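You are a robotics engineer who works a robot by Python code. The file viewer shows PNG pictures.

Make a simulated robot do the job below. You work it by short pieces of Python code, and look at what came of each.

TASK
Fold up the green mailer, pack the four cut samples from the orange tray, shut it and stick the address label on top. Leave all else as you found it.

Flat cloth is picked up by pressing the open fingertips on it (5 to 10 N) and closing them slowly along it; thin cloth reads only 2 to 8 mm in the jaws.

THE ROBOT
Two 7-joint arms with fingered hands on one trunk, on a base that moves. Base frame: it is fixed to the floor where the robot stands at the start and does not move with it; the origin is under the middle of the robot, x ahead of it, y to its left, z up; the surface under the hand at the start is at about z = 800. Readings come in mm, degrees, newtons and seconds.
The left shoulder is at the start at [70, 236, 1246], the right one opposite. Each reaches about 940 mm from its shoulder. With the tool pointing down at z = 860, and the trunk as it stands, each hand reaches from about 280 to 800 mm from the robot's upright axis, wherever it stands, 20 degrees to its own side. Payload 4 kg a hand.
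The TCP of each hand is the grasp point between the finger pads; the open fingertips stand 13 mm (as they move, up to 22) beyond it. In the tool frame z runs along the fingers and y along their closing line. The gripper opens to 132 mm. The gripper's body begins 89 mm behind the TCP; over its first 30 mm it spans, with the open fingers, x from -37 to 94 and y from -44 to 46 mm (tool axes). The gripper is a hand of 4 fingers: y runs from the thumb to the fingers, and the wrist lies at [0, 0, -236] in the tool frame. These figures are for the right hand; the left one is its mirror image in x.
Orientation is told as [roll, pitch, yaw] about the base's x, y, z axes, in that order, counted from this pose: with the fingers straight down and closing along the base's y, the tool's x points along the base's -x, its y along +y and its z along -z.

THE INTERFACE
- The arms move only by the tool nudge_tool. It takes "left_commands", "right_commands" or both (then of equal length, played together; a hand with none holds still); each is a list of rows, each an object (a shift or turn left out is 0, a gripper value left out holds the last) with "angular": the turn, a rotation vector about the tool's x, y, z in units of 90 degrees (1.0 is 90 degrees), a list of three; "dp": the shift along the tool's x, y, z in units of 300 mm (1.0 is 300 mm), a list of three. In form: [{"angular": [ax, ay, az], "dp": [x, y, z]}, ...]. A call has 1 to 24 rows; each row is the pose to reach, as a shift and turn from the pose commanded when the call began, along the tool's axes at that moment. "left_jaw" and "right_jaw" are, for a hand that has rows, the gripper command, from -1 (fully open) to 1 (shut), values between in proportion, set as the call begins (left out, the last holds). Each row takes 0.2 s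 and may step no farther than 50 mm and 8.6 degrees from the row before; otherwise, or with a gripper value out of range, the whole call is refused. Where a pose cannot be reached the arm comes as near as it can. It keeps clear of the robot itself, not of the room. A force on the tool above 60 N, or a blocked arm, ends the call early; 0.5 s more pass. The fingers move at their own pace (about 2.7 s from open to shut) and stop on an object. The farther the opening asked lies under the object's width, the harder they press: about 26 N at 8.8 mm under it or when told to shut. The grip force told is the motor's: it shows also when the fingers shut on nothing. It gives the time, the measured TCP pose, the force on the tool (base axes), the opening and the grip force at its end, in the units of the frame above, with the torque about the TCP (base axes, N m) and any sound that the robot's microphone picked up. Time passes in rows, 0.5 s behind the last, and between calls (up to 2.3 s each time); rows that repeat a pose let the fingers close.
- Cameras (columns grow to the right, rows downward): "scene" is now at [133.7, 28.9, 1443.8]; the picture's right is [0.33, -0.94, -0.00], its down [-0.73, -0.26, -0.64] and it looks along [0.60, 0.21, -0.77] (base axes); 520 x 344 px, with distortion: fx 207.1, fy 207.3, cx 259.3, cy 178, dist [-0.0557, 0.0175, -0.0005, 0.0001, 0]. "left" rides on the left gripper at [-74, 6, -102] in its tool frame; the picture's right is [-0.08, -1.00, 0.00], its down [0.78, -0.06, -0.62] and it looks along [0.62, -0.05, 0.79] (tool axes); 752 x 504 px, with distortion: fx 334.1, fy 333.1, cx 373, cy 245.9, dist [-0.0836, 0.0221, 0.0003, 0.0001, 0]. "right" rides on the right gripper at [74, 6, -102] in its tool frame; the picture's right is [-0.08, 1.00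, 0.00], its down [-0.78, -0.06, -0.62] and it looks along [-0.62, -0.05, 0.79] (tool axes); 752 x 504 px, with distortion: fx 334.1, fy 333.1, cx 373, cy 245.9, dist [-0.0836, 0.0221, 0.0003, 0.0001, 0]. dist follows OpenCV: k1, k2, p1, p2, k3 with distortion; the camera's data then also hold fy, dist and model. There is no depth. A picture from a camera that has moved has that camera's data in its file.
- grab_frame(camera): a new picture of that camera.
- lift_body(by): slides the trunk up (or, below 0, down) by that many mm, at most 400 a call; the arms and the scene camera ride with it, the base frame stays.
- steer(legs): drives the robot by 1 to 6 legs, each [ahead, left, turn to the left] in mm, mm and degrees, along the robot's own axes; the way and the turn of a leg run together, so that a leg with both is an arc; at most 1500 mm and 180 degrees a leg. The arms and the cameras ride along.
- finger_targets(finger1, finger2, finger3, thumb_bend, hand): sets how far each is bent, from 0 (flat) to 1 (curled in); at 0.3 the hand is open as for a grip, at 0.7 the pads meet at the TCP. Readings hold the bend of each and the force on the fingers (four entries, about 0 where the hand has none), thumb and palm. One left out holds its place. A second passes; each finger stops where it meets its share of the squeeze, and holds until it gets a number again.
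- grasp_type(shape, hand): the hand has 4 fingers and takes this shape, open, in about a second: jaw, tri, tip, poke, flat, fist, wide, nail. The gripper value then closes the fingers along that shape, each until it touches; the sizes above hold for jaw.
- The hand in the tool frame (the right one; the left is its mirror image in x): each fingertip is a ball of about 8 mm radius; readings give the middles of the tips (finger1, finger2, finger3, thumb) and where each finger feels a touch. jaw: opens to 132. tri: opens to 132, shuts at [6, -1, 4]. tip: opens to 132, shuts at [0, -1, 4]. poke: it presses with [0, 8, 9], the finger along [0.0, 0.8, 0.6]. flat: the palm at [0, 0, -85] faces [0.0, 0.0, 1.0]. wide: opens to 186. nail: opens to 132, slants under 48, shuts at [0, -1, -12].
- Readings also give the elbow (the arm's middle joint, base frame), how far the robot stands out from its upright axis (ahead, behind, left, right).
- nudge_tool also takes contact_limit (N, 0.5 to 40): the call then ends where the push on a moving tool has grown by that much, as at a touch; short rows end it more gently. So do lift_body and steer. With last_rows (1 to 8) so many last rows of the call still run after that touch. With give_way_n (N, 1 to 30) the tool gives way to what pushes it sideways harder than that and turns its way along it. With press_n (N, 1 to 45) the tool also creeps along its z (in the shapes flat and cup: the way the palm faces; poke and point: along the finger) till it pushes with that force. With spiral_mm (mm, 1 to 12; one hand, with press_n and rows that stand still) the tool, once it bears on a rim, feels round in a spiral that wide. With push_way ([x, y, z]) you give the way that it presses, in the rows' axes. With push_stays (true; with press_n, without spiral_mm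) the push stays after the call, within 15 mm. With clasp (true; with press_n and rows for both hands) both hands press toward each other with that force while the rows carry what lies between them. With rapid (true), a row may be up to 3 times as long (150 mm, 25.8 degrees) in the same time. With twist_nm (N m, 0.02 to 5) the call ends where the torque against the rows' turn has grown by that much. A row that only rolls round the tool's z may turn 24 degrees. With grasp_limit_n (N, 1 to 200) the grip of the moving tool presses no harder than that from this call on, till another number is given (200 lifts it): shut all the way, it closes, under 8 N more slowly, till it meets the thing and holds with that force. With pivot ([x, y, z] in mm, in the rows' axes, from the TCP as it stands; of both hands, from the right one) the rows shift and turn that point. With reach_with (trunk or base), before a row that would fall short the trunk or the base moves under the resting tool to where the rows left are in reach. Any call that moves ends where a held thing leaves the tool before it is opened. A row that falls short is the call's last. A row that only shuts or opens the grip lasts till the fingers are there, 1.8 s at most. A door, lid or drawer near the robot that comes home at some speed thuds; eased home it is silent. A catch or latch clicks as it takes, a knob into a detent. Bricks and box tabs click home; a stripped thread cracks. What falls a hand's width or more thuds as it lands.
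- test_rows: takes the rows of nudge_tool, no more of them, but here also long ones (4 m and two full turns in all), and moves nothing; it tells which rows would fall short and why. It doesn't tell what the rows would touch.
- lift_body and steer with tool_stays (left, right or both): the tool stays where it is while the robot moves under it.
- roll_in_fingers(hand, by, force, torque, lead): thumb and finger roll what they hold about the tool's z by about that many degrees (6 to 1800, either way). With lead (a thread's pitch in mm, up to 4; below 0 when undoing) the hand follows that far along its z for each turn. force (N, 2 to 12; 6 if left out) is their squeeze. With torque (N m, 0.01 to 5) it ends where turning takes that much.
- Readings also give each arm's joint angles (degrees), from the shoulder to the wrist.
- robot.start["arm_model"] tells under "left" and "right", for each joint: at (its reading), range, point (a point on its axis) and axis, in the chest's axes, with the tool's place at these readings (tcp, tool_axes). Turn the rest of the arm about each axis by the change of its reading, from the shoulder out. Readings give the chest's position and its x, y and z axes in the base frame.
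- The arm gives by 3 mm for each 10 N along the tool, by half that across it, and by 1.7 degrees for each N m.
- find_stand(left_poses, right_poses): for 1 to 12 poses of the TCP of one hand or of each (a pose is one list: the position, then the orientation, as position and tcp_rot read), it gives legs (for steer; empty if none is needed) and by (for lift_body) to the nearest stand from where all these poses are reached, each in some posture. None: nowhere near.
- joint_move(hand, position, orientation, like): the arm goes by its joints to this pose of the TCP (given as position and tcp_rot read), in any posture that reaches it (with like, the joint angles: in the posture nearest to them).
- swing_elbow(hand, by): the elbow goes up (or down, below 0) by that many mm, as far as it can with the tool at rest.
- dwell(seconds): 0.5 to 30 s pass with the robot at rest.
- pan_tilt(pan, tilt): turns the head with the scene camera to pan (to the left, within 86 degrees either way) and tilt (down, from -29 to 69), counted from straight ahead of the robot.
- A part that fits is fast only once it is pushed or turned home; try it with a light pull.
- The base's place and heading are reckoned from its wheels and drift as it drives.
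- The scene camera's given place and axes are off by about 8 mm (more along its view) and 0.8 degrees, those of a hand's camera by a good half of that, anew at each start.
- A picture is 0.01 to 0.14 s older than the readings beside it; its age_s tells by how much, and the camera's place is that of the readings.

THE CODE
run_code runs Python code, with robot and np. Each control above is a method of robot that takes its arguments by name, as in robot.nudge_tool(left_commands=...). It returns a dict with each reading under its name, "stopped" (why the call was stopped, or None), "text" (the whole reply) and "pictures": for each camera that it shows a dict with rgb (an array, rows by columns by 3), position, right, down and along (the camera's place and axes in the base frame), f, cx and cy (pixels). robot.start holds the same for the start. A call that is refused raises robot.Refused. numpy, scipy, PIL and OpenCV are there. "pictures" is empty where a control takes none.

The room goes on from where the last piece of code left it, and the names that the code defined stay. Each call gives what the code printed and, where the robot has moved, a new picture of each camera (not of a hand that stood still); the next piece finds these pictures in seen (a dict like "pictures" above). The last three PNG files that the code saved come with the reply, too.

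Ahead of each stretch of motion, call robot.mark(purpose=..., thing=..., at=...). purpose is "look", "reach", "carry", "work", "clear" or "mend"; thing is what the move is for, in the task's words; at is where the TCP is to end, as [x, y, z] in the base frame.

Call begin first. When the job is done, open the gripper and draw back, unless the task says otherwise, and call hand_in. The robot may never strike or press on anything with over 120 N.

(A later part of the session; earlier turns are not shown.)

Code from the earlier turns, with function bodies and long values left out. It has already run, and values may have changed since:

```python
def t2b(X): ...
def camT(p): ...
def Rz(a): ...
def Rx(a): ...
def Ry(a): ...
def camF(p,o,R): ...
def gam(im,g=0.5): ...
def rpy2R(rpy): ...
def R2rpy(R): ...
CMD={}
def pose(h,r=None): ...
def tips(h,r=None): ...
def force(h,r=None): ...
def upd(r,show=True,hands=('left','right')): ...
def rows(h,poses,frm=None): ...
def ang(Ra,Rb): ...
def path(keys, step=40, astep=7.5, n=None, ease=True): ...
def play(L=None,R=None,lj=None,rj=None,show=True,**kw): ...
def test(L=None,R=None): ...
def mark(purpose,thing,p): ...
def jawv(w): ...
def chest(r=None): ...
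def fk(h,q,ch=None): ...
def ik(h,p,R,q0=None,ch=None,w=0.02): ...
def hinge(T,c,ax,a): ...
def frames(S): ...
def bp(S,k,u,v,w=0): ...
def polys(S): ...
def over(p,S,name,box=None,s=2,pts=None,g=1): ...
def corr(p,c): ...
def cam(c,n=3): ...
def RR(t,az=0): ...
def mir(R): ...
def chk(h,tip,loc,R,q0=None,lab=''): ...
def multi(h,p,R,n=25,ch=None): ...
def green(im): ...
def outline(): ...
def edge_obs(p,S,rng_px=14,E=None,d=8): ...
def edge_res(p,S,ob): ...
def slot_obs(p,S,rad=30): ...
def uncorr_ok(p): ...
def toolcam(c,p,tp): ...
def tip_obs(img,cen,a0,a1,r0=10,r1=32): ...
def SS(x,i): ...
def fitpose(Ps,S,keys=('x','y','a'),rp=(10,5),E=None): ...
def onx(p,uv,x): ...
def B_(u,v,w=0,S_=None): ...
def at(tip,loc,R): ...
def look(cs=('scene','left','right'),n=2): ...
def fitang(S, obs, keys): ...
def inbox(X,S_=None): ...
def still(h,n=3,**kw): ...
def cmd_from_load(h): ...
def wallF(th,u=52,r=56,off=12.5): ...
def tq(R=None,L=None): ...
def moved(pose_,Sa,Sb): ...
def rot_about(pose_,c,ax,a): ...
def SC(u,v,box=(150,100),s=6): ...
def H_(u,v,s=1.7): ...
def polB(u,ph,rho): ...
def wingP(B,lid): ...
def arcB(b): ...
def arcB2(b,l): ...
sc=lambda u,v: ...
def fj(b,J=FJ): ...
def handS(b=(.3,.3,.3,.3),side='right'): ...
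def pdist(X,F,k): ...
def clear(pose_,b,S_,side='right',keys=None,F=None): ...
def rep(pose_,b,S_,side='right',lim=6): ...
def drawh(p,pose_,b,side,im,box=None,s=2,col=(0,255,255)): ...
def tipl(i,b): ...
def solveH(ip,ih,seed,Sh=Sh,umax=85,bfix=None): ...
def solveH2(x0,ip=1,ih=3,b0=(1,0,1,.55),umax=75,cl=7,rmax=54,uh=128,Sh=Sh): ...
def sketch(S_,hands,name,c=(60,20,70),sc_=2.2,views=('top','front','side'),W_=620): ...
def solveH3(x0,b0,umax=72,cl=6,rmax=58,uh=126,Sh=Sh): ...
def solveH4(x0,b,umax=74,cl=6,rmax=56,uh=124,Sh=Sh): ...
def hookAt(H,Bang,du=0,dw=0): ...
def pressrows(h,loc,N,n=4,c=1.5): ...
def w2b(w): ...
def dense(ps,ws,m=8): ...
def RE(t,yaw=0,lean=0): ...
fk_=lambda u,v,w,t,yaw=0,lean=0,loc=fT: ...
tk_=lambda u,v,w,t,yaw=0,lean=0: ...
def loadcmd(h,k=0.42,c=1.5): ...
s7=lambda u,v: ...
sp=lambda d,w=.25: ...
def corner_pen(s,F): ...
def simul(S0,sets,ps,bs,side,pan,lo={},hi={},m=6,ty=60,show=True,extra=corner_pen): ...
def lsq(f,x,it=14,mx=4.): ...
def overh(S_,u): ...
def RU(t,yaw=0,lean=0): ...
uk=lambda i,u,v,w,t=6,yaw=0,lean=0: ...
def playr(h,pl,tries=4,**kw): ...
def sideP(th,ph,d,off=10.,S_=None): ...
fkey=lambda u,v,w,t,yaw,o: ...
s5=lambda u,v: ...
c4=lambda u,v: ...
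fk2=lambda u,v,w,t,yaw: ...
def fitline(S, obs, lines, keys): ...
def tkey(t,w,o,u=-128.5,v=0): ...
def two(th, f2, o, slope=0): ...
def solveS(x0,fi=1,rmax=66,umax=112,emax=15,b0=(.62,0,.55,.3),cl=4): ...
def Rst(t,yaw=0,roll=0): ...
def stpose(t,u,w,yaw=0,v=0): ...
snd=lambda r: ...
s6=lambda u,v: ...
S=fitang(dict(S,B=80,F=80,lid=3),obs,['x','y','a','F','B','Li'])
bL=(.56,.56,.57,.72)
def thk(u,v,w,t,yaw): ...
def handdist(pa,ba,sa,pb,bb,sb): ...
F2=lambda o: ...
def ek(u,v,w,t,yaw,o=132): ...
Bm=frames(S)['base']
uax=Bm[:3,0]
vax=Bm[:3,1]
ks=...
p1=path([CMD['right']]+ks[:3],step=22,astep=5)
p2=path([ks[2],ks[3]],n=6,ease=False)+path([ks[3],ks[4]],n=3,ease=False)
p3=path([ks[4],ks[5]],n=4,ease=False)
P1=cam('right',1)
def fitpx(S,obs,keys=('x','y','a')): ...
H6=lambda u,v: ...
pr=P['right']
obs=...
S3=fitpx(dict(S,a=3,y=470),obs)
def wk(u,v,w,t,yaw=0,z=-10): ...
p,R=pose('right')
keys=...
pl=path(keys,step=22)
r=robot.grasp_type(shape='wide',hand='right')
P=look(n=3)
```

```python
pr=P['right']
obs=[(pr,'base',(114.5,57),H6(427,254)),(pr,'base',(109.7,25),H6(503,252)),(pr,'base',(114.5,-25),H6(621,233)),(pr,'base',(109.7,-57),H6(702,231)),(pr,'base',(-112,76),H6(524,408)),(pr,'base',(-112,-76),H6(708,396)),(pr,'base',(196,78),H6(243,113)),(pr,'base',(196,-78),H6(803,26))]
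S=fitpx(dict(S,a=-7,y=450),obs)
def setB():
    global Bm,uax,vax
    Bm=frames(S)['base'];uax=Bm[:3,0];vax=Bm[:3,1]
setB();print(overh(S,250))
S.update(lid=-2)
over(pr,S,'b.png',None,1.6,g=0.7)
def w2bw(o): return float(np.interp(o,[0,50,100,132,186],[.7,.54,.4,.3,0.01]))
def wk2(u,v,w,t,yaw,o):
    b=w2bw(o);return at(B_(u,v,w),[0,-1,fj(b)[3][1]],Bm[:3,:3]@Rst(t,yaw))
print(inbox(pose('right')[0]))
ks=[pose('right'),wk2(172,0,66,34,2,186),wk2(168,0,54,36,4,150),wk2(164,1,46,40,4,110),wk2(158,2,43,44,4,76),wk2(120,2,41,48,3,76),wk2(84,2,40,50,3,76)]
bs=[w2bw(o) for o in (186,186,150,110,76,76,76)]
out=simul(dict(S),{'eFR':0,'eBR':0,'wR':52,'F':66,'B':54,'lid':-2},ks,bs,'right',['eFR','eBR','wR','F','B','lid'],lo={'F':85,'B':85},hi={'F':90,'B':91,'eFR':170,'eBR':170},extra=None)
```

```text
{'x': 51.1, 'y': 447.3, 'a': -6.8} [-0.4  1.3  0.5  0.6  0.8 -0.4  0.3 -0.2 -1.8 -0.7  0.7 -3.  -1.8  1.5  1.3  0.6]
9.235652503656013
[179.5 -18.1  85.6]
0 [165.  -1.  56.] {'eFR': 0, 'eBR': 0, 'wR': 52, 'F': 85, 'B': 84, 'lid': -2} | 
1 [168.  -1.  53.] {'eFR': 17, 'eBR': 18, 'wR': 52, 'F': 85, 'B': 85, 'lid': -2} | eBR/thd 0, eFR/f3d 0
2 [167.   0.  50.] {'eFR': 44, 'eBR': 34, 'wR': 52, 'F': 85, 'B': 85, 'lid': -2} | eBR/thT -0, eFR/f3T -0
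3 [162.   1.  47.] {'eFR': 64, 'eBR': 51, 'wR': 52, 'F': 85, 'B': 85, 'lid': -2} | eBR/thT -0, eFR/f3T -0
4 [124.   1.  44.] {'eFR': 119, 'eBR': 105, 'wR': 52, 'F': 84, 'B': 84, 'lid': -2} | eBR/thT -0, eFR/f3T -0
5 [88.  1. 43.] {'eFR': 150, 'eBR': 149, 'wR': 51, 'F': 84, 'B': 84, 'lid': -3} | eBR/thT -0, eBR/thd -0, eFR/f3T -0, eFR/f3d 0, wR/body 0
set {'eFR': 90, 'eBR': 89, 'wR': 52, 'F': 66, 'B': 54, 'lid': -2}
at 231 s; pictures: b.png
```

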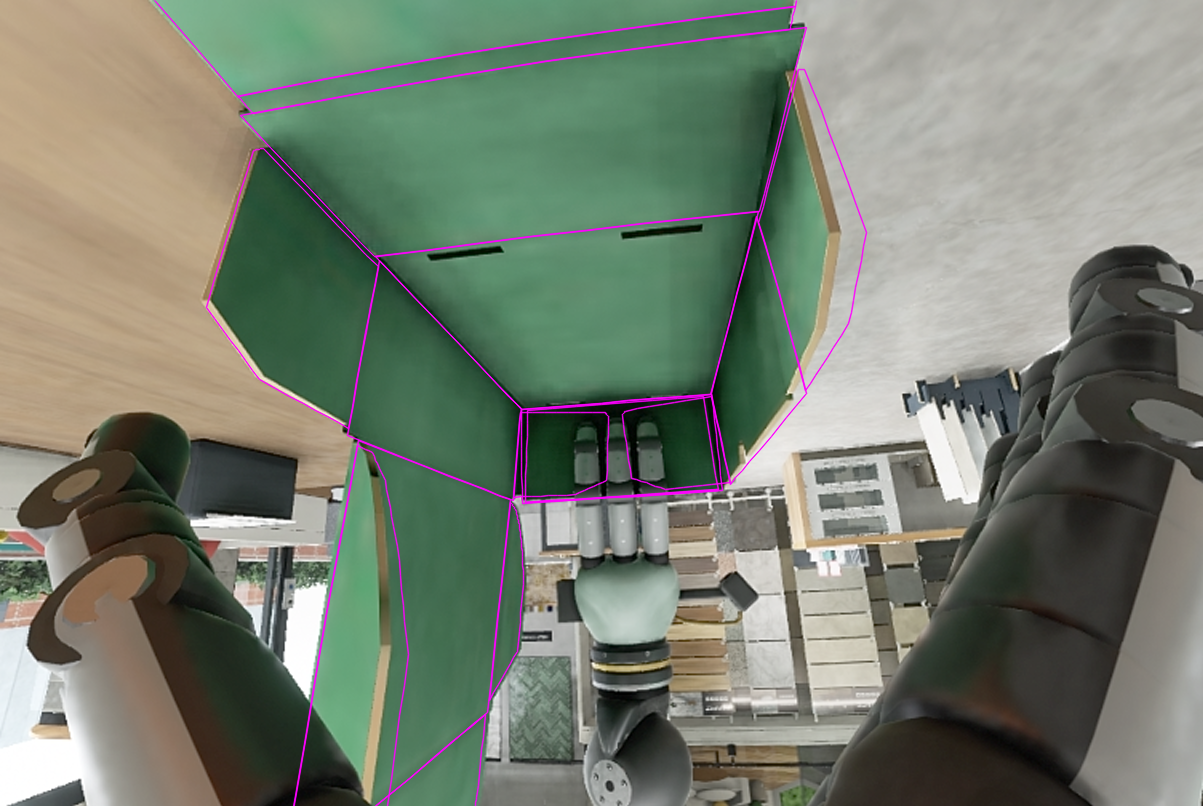

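```python
H2=lambda u,v:np.array([u,v])/1.2-0.08
obs=[(P1,'base',(114.5,57),H2(323,220)),(P1,'base',(109.7,25),H2(384,215)),(P1,'base',(114.5,-25),H2(485,199)),(P1,'base',(109.7,-57),H2(555,196)),(P1,'base',(196,78),H2(143,146)),(P1,'base',(196,-78),H2(664,48)),(P1,'base',(-112,76),H2(410,295))]
S4=fitpx(dict(S,a=-3,y=455),obs)
S4=fitang(dict(S4,F=88,eFR=10),[(P1,'eFR',(188,-83),H2(613,98)),(P1,'eFR',(189,-135),H2(648,280)),(P1,'eFR',(165,-147),H2(645,335))],['F','eFR'])
over(P1,S4,'a.png',(380,0,700,360),3,g=0.7)
```

```text
{'x': 51.8, 'y': 456.1, 'a': -2.1} [-1.2  0.3  1.3  0.4  0.4 -0.3  0.5 -1.5 -1.3  1.   0.3  1.3  0.4 -1.1]
{'F': 88.8, 'eFR': 8.9} [ 0.7 -0.1  0.5  3.9 -0.9  2. ]
at 231 s; pictures: a.png
```

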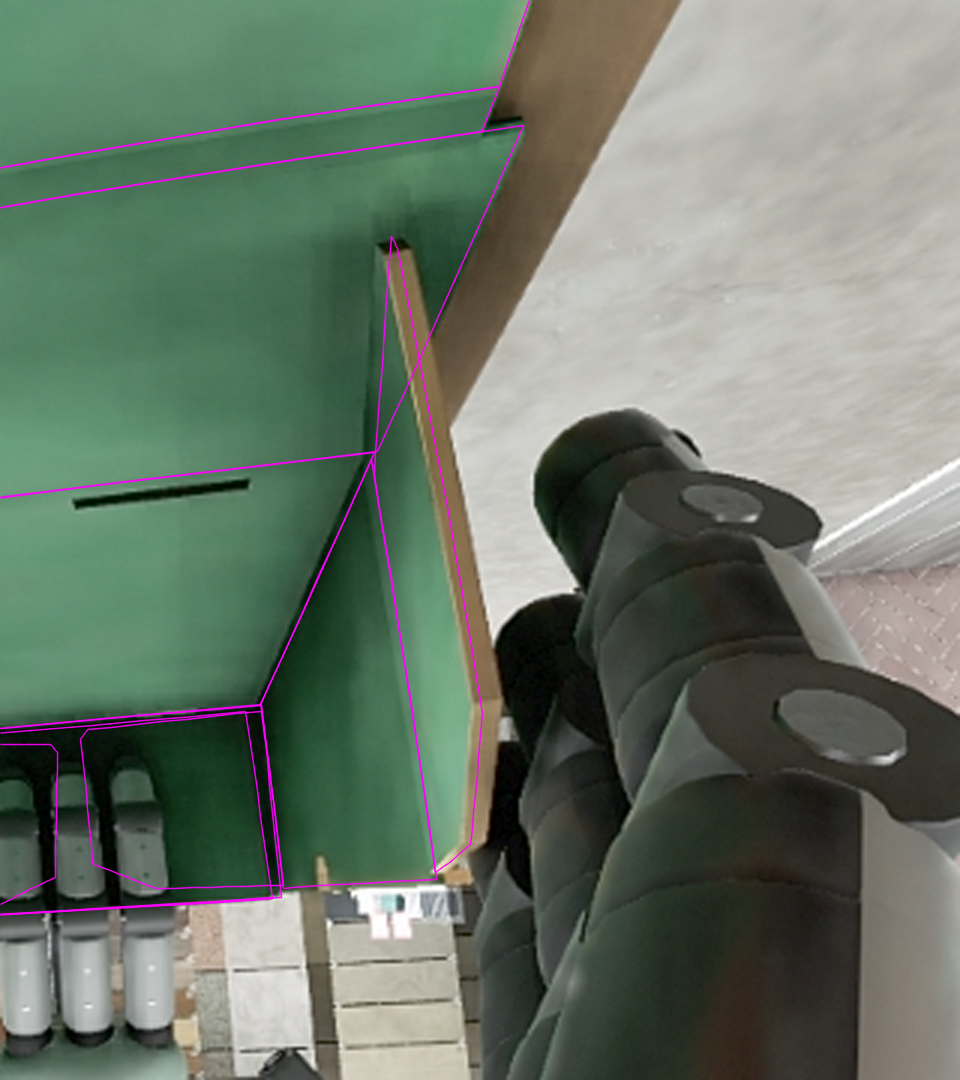

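```python
S.update(F=88)
CMD['right']=pose('right');CMD['left']=pose('left')
ks=[CMD['right'],wk2(172,0,66,34,2,186),wk2(168,0,54,36,5,150),wk2(163,1,46,40,6,110),wk2(158,1,43,44,6,72)]
p1=path(ks[:2],n=4)
pL,RL=CMD['left'];l1=path([(pL,RL),(pL+[0,0,-9.],RL)],n=4)
p2=path(ks[1:3],n=3,ease=False)+path(ks[2:4],n=3,ease=False)+path(ks[3:5],n=3,ease=False)
mark('work','green mailer: fold right ears in',ks[-1][0])
r=play(L=l1,R=p1,grasp_limit_n=30)
r=playr('right',p2,rj=1-2*72/186);snd(r)
print(r['right_fingertips'],inbox(tips('right')).round(1))
P=look(n=3)
over(P['right'],dict(S,eFR=64,eBR=53),'b.png',None,1.6,g=0.7)
over(P['scene'],None,'c.png',(190,110,360,250),6)
```

```text
t 232.0 stopped: None
   left_touch [[-23.6, 26.1, 3.6], [0.4, 23.8, 4.9], [22.2, 22.3, 4.1], [-0.1, 14.6, -3.5]]
   left joints allow a turn about the tool's z of [240.0, -120.0]
   right joints allow a turn about the tool's z of [220.0, -140.0]
  left [-82.4 464.4 832.9] z [   2.    0. -100.] y [ 98. -19.   2.] F [-1.9 -2.5 13.8] M [-11. -42.   5.] w 14.7 g 26.3 ff [9.9, 5.3, 7.0, 0.1, 24.7, 0.1] q [  98.   22. -124.   90.  -58.    8.   57.]
  right [214.8 427.8 859.1] z [-56.   4. -83.] y [  -8. -100.    0.] F [-0.1  1.2 -0.5] M [ 2. -0. -1.] w 185.9 g 0.3 ff [0.1, 0.0, 0.0, 0.1, 0.0, 0.0] q [  87.   55. -110.  103.  -42.   14.  -36.]
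t 234.3 stopped: None
   left_touch [[-24.0, 26.5, 4.1], [-0.2, 24.0, 4.9], [22.9, 21.7, 3.7], [0.2, 15.4, -2.0]]
   right_touch [None, None, [-27.0, 38.0, 10.2], [-4.7, -49.8, 13.3]]
   right joints allow a turn about the tool's z of [230.0, -140.0]
  left [-82.2 464.4 832.9] z [   2.    0. -100.] y [ 98. -19.   2.] F [-2.4 -2.2 14.7] M [ -7. -40.   3.] w 14.7 g 25.8 ff [9.5, 4.9, 7.6, 0.1, 24.4, 0.0] q [  98.   22. -124.   90.  -58.    8.   57.]
  right [211.9 429.3 851.5] z [-69.   0. -72.] y [  -1. -100.    0.] F [ 1.   1.  -0.2] M [2. 2. 3.] w 96.9 g 19.2 ff [0.0, 0.0, 1.3, 0.1, 1.5, 0.0] q [  82.   56. -109.   97.  -35.   25.  -45.]
sounds: []
[[22.9, 39.0, 5.4], [-0.1, 50.2, 8.5], [-22.8, 42.3, 7.5], [0.0, -55.6, 9.3]] [[178.9 -36.2  28.4]
 [161.5 -49.4  42.1]
 [145.  -43.2  58.5]
 [149.2  55.7  41.1]]
at 235 s; pictures: scene, right, b.png, c.png
```

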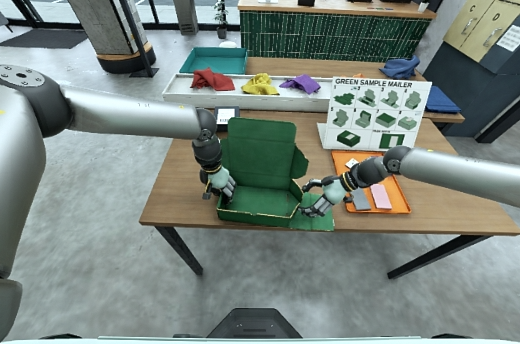

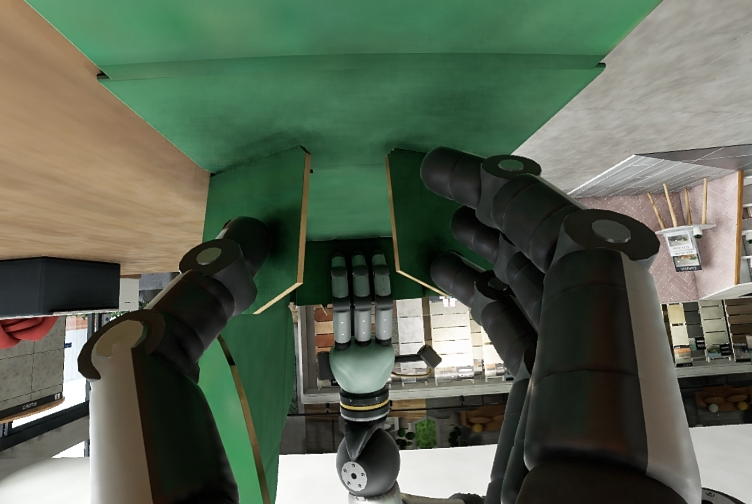

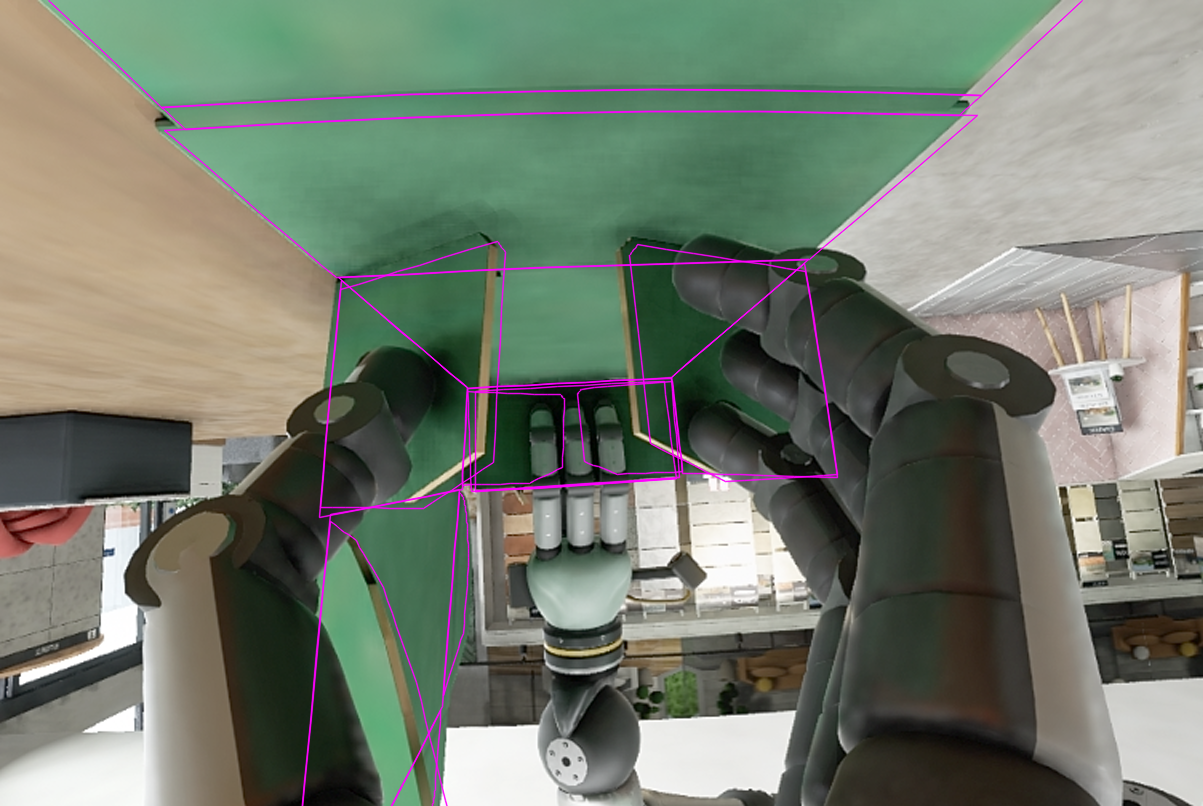

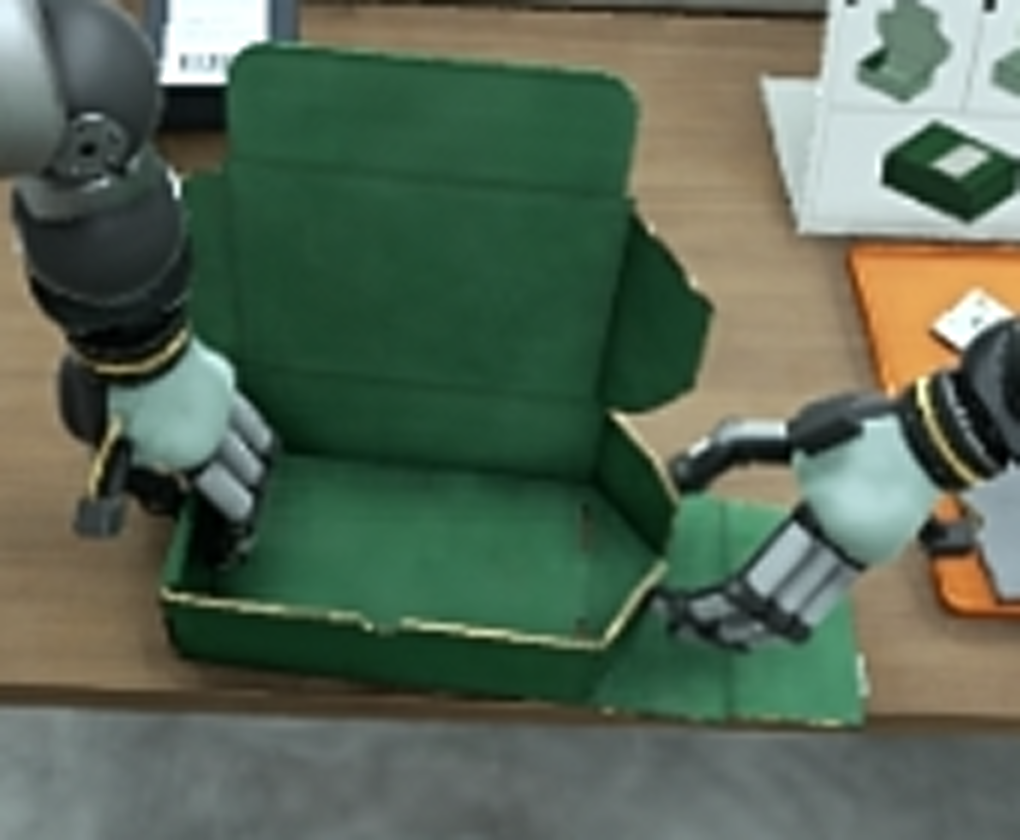

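```python
ks=[CMD['right'],wk2(132,2,42,47,5,72),wk2(106,2,41,49,4,72),wk2(78,2,40,50,3,72)]
p2=path(ks[:3],n=5,ease=False);p3=path(ks[2:],n=4,ease=False)
mark('work','green mailer: fold right ears in',ks[-1][0])
r=playr('right',p2)
r=playr('right',p3,contact_limit=7);snd(r)
print(r['right_fingertips'],inbox(tips('right')).round(1))
P=look(n=3)
over(P['right'],dict(S,eFR=150,eBR=150,F=85),'b.png',None,1.6,g=0.7)
over(P['scene'],None,'c.png',(190,110,360,250),6)
```

```text
t 236.5 stopped: None
   left_touch [[-23.3, 26.5, 3.7], [0.5, 23.9, 5.1], [23.0, 23.0, 4.3], [-0.1, 15.2, -2.4]]
   right_touch [None, None, [-28.7, 49.4, 7.3], [-5.7, -52.5, 13.2]]
   right joints allow a turn about the tool's z of [230.0, -150.0]
  left [-82.2 464.4 832.9] z [   2.    0. -100.] y [ 98. -19.   2.] F [-2.2 -2.2 13.9] M [ -9. -47.   4.] w 14.7 g 26.4 ff [9.5, 4.9, 7.7, 0.0, 24.2, 0.1] q [  98.   22. -124.   90.  -58.    8.   57.]
  right [160.3 435.8 847.9] z [-75.   3. -66.] y [  -4. -100.    0.] F [2.2 0.4 0.7] M [-1. -1.  0.] w 71.2 g 0.9 ff [0.0, 0.1, 1.0, 0.0, 1.0, 0.0] q [  77.   53. -106.   97.  -29.   23.  -41.]
t 238.0 stopped: None
   left_touch [[-23.0, 25.7, 3.8], [-0.4, 23.5, 4.3], [22.4, 21.7, 4.1], [0.7, 15.2, -1.8]]
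   right_touch [None, None, [-24.9, 62.3, -9.6], [-6.8, -62.9, -59.0]]
   right joints allow a turn about the tool's z of [230.0, -150.0]
  left [-82.5 464.6 832.9] z [   2.    0. -100.] y [ 98. -19.   2.] F [-3.  -2.2 14.3] M [ -9. -43.   3.] w 14.7 g 26.1 ff [9.8, 5.1, 7.6, 0.0, 24.5, 0.0] q [  99.   22. -123.   90.  -59.    8.   58.]
  right [132.6 441.  846.2] z [-76.   4. -64.] y [  -6. -100.    0.] F [2.2 0.  0.3] M [-6.  7. -5.] w 71.1 g 0.6 ff [0.0, 0.0, 0.9, 0.0, 2.1, 0.1] q [  77.   50. -107.   97.  -26.   21.  -37.]
sounds: []
[[23.1, 42.9, 6.8], [-0.2, 42.8, 6.0], [-22.9, 43.4, 5.1], [-0.3, -45.4, 2.8]] [[ 93.9 -39.   20.8]
 [ 79.5 -39.6  39.2]
 [ 65.7 -41.   57.2]
 [ 76.7  48.6  40.9]]
at 238 s; pictures: scene, right, b.png, c.png
```

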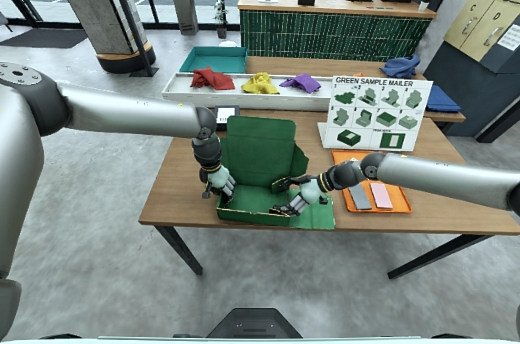

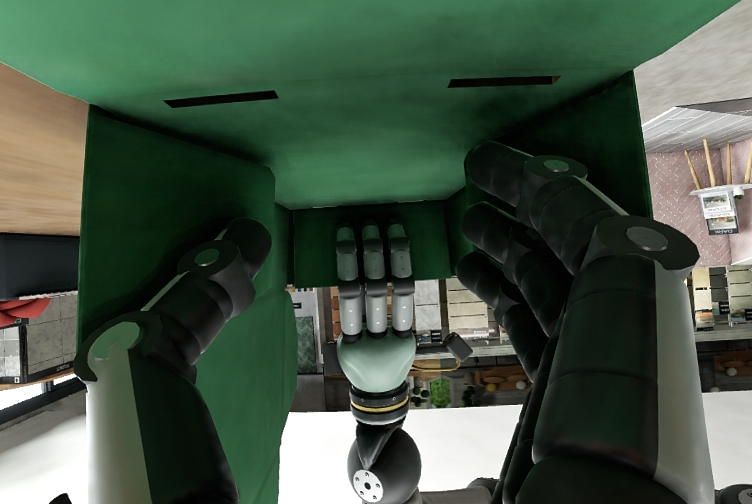

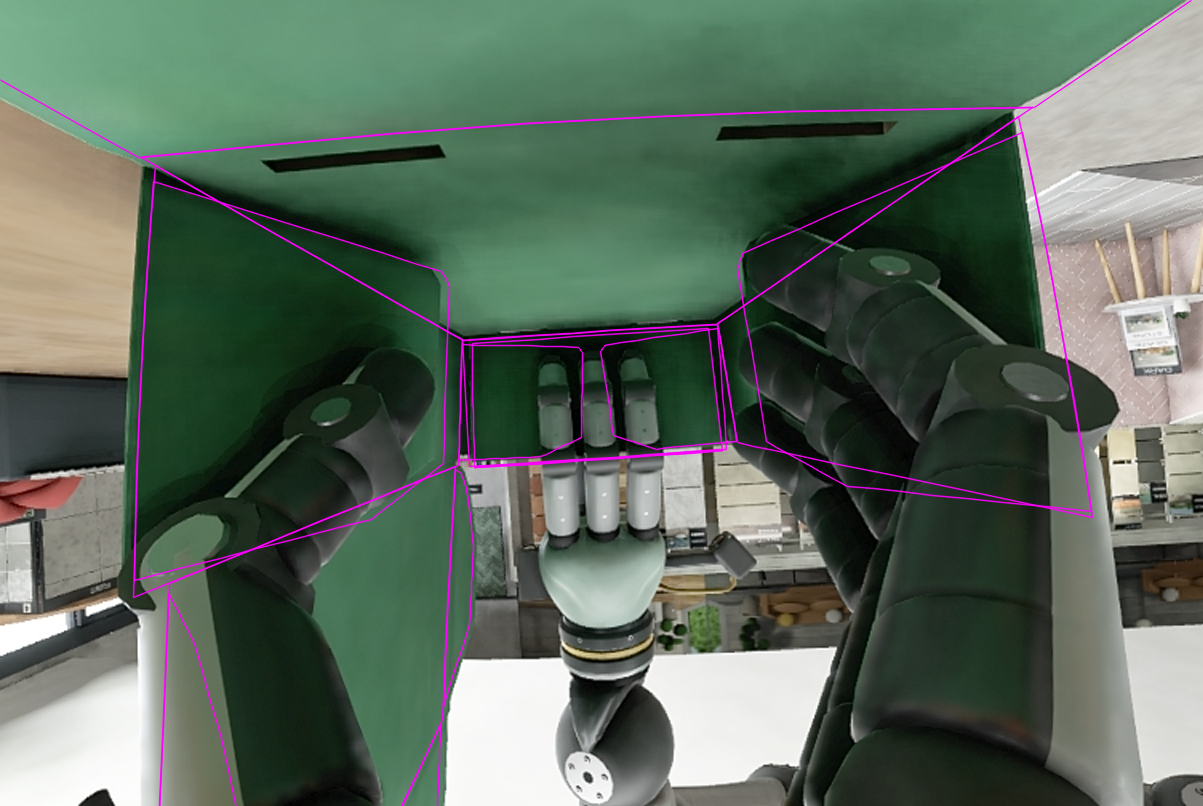

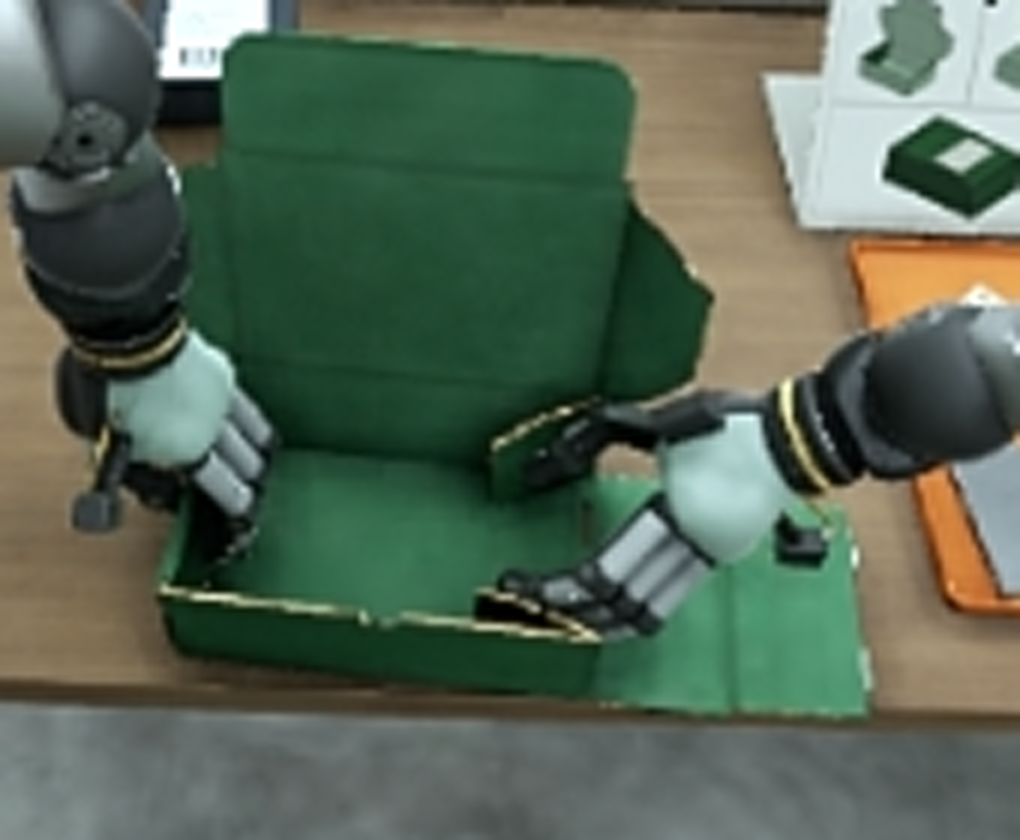

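```python
pr=P['right']
obs=[(pr,'base',(114.5,57),H6(261,161)),(pr,'base',(109.7,25),H6(445,157)),(pr,'base',(114.5,-25),H6(721,127)),(pr,'base',(109.7,-57),H6(884,134)),(pr,'base',(-112,76),H6(470,341))]
S=fitpx(S,obs);setB();S.update(eFR=88,eBR=88,F=86,B=85);print(overh(S,250))
def lidk(beta,t,s=112,u=20):
    b=np.radians(beta);R=Bm[:3,:3]@Rst(t,-90)
    c=B_(u,84+s*np.sin(b),75.5+s*np.cos(b));n=Bm[:3,:3]@np.array([0,-np.cos(b),np.sin(b)])
    k=at(c,[0,0,5],R);Pp,Rr,N=handS((w2bw(72),)*4);X=k[0]+Pp@R.T
    d=((X-c)@n-Rr-1.2);i=d.argmin();return (k[0]-n*d[i],R)
arc=[lidk(b,t) for b,t in ((3,42),(25,40),(50,36),(75,31),(95,27),(107,24))]
keys=[CMD['right'],wk2(122,0,46,48,2,72),wk2(152,-8,76,45,-5,72),wk2(150,-32,126,42,-25,72),wk2(100,-24,166,42,-55,72),wk2(42,28,184,42,-82,72)]+arc
pl=path(keys,step=36)
for i,q in enumerate(pl): print(i,inbox(q[0]).round(),rep(q,(w2bw(72),)*4,S,lim=5)[:100],handdist(q,(.48,)*4,'right',pose('left'),bL,'left')[0])
print(tq(R=pl))
out=simul(dict(S),{'wR':52,'B':54,'lid':0,'tuck':0},arc,[w2bw(72)]*len(arc),'right',['wR','B','lid','tuck'],lo={'B':85,'lid':-130},hi={'B':91},extra=None)
print([inbox(bp(out[-1],'tuck',0,372)).round()])
```

```text
{'x': 51.1, 'y': 447.2, 'a': -5.5} [ 0.7  1.2 -0.4  0.7  0.1 -0.8  0.1 -1.  -1.4 -1.7]
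3.808616061003363
0 [110.   0.  46.] eBR/thT 4, eBR/thd -9, eBR/thm -2, eFR/f1T -5, eFR/f1d -1, eFR/f2T 1, eFR/f2d -10, eFR/f2m 1, eFR/f3 162
1 [135.  -2.  54.] eBR/thT 4, eFR/f2T 4, eFR/f3T -8, eFR/f3d -7 186
2 [155.  -9.  79.]  202
3 [156. -20.  99.]  201
4 [155. -31. 118.]  200
5 [151. -34. 133.]  196
6 [142. -34. 146.]  187
7 [126. -32. 157.]  168
8 [108. -29. 167.]  148
9 [ 91. -23. 174.]  131
10 [ 73.  -9. 180.]  113
11 [ 53.  11. 185.]  88
12 [ 32.  36. 190.]  63
13 [ 19.  72. 192.] lid/f3T -1, lid/f3d 3 56
14 [ 20. 110. 189.] lid/f1T -8, lid/f1d -4, lid/f2T 5, lid/f2d -10, lid/f2m -3, lid/f3d 5, lid/f3m -4, lid/thT 4, lid/th 65
15 [ 20. 142. 174.] lid/f1m -9, lid/f1p -1, lid/f2m -0, lid/f2p -9, lid/thm -1, lid/thp -9, tuck/block 2, tuck/body -7,  73
16 [ 20. 168. 152.] lid/body -7, lid/f1p -11, lid/f2p 3, lid/thp 2, tuck/body -15, tuck/f1p 3, tuck/f2p 3, tuck/thp 2, t 84
17 [ 20. 185. 125.] lid/body -17, lid/cam -7, lid/wrist -10, tuck/body -10, tuck/wrist -38 84
18 [ 20. 195.  97.] lid/body 1, lid/cam -19, lid/wrist -17, tuck/wrist -35 87
19 [ 20. 196.  71.] lid/cam -13, lid/wrist -17, tuck/wrist -38 91
every row is in reach
0 [ 20. 111. 189.] {'wR': 52, 'B': 84, 'lid': -18, 'tuck': 0} | lid/f3T -0
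1 [ 20. 160. 160.] {'wR': 52, 'B': 94, 'lid': -31, 'tuck': -16} | lid/f1m -7, lid/f2m -7, lid/f2p 0, lid/f3m -2, lid/f3p -1, lid/thm -7, lid/thp 1, tuck/f3m -7, tuck/f3p -7
2 [ 20. 185. 124.] {'wR': 52, 'B': 93, 'lid': -34, 'tuck': -26} | lid/body -0, lid/f1p -11, lid/f2p -8, lid/f3p -1, lid/thp -9, tuck/body -4, tuck/f2p -2, tuck/f3p -11, tuck/thp -2
3 [ 20. 195.  92.] {'wR': 52, 'B': 103, 'lid': -60, 'tuck': -5} | lid/body -1, lid/f1p -11, lid/f2p -8, lid/f3p -6, lid/thp -8, tuck/body -4, tuck/f3p -11
4 [ 20. 196.  71.] {'wR': 52, 'B': 110, 'lid': -75, 'tuck': -2} | lid/body -2, lid/f1p -11, lid/f2p -9, lid/f3p -6, lid/thp -9, tuck/body -4, tuck/f3p -12
set {'wR': 52, 'B': 54, 'lid': -15, 'tuck': 0}
[array([ -0., 233., 194.])]
at 238 s; pictures: scene
```

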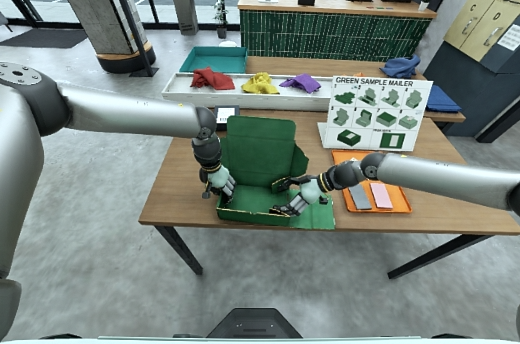

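```python
for b_,k in zip((3,25,50,75,95,107),arc): print(b_,rep(k,(w2bw(72),)*4,dict(S,lid=-(b_-5)),lim=10))
arc0=lidk(1,42)
keys=[CMD['right'],wk2(122,0,46,48,2,72),wk2(152,-8,76,45,-5,72),wk2(150,-32,126,42,-25,72),wk2(100,-24,166,42,-55,72),wk2(42,28,184,42,-82,72),arc0]
pl=path(keys,step=40,astep=8.3)
mark('reach','green mailer: lid',pl[-1][0])
r=playr('right',pl);snd(r)
P=look(n=3)
over(P['scene'],S,'c.png',(190,110,360,250),6)
over(P['left'],S,'b.png',None,1.4,g=0.7)
over(P['right'],S,'a.png',None,1.4,g=0.7)
```

```text
3 lid/f3T 1, lid/f3d 5
25 lid/f3T 1, lid/f3d 7
50 lid/f1T 5, lid/f2T 3, lid/f2d 9, lid/f3T 1, lid/f3d 7, lid/thT 4, lid/thd 9, tuck/f3T 10
75 lid/f1T 1, lid/f1d 7, lid/f2T 8, lid/thT 8
95 lid/f1T 1, lid/f1d 6
107 lid/f1T 1, lid/f1d 6
resume: stopped in row 4 (right hand): the held thing left the tool;
t 242.9 stopped: None
   left_touch [[-23.2, 24.9, 4.6], [0.0, 23.5, 5.1], [23.6, 21.3, 3.2], [-0.2, 13.9, -2.2]]
   right joints allow a turn about the tool's z of [60.0, -270.0]
  left [-84.4 465.8 832.6] z [   3.   -0. -100.] y [ 98. -18.   3.] F [-0.5  0.3  4.2] M [  0. -16.   4.] w 14.7 g 26.4 ff [8.2, 4.3, 7.4, 0.1, 19.6, 0.0] q [  99.   22. -123.   91.  -59.    8.   58.]
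  right [ 76.2 499.6 994.7] z [  6.  67. -74.] y [-100.    9.    0.] F [ 0.1 -0.2  0.2] M [-1. -3.  0.] w 72.4 g 0.1 ff [0.1, 0.0, 0.1, 0.0, 0.0, 0.0] q [ 111.    8. -114.  112.  -76.  -28.  110.]
sounds: []
at 243 s; pictures: scene, right, c.png, b.png, a.png
```

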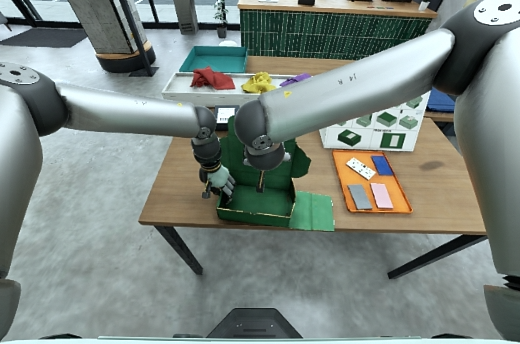

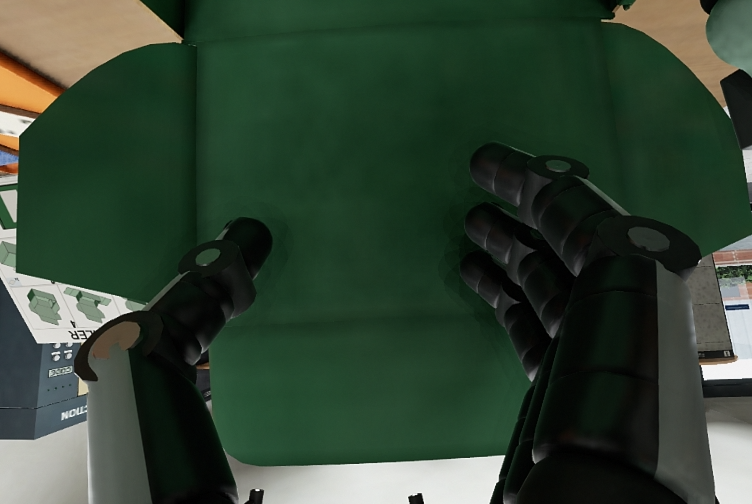

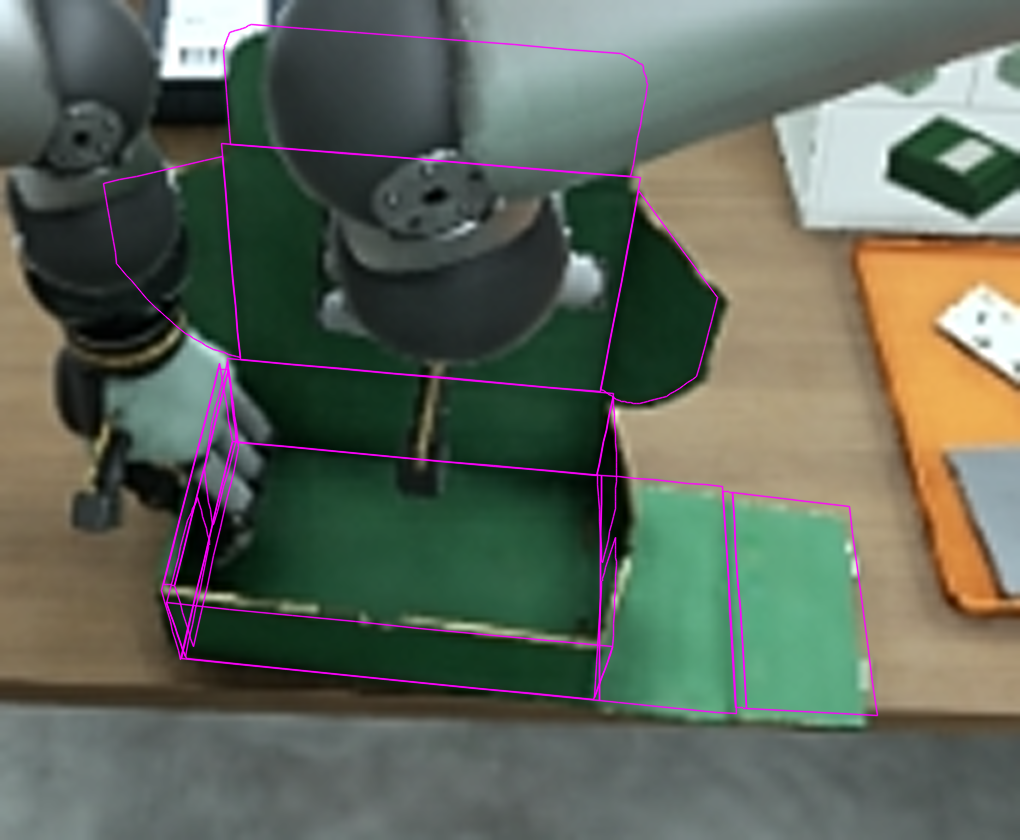

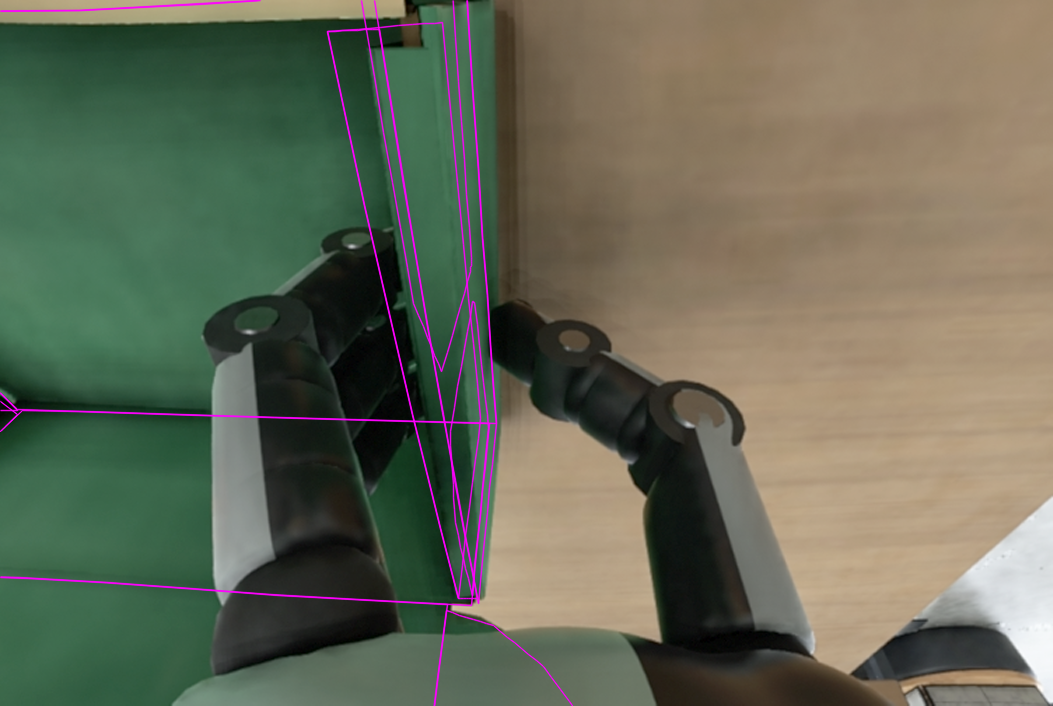

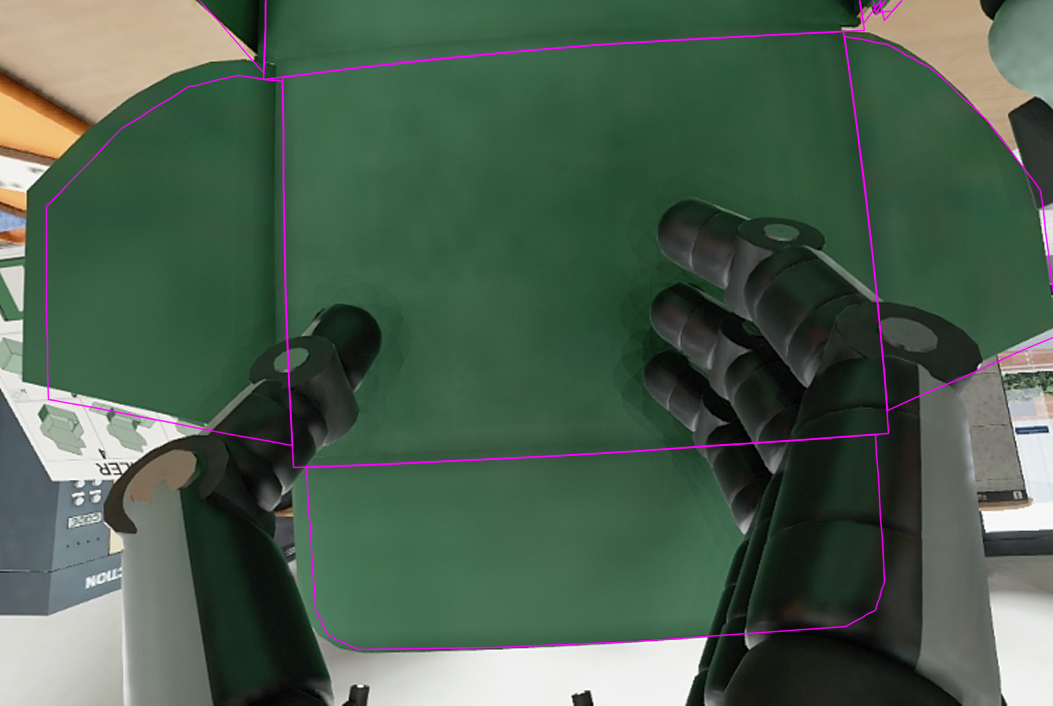

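```python
S.update(a=-7.0,y=445.5,x=50);setB()
arc=[lidk(b,t) for b,t in ((25,40),(50,36),(75,31),(95,27),(107,24))]
pl=path([CMD['right']]+arc,step=20,ease=False)
print(len(pl),tq(R=pl))
mark('work','green mailer: bend lid back',pl[-1][0])
r=playr('right',pl,contact_limit=6);snd(r)
print(inbox(tips('right')).round(1))
P=look(n=3)
over(P['scene'],dict(S,lid=-102),'c.png',(190,100,360,250),6)
over(P['left'],None,'b.png',None,1.4,g=0.7)
```

```text
11 every row is in reach
t 251.8 stopped: None
   left_touch [[-22.8, 24.2, 3.6], [0.3, 23.7, 5.4], [22.7, 21.4, 4.1], [0.3, 14.7, -1.8]]
   right_touch [[27.9, 45.8, 13.3], None, None, None]
   right joints allow a turn about the tool's z of [290.0, -260.0]
  left [-84.2 465.9 832.9] z [   3.   -0. -100.] y [ 98. -18.   3.] F [0.1 1.6 3.8] M [ -0. -17.  10.] w 14.7 g 26.0 ff [9.1, 3.8, 7.1, 0.0, 19.4, 0.0] q [  99.   22. -123.   91.  -59.    8.   58.]
  right [ 91.9 636.2 877.2] z [  4.  41. -91.] y [-99.  12.   0.] F [ 0.3 -0.5  2.3] M [-1.  7.  2.] w 71.7 g 0.0 ff [2.0, 0.0, 0.0, 0.0, 0.1, 0.1] q [  96.    3. -121.   63.  -56.   -4.   71.]
sounds: []
[[-27.  175.   59.7]
 [-26.  196.2  68.9]
 [-25.7 216.9  79. ]
 [ 63.8 196.1  71.1]]
at 252 s; pictures: scene, right, c.png, b.png
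```

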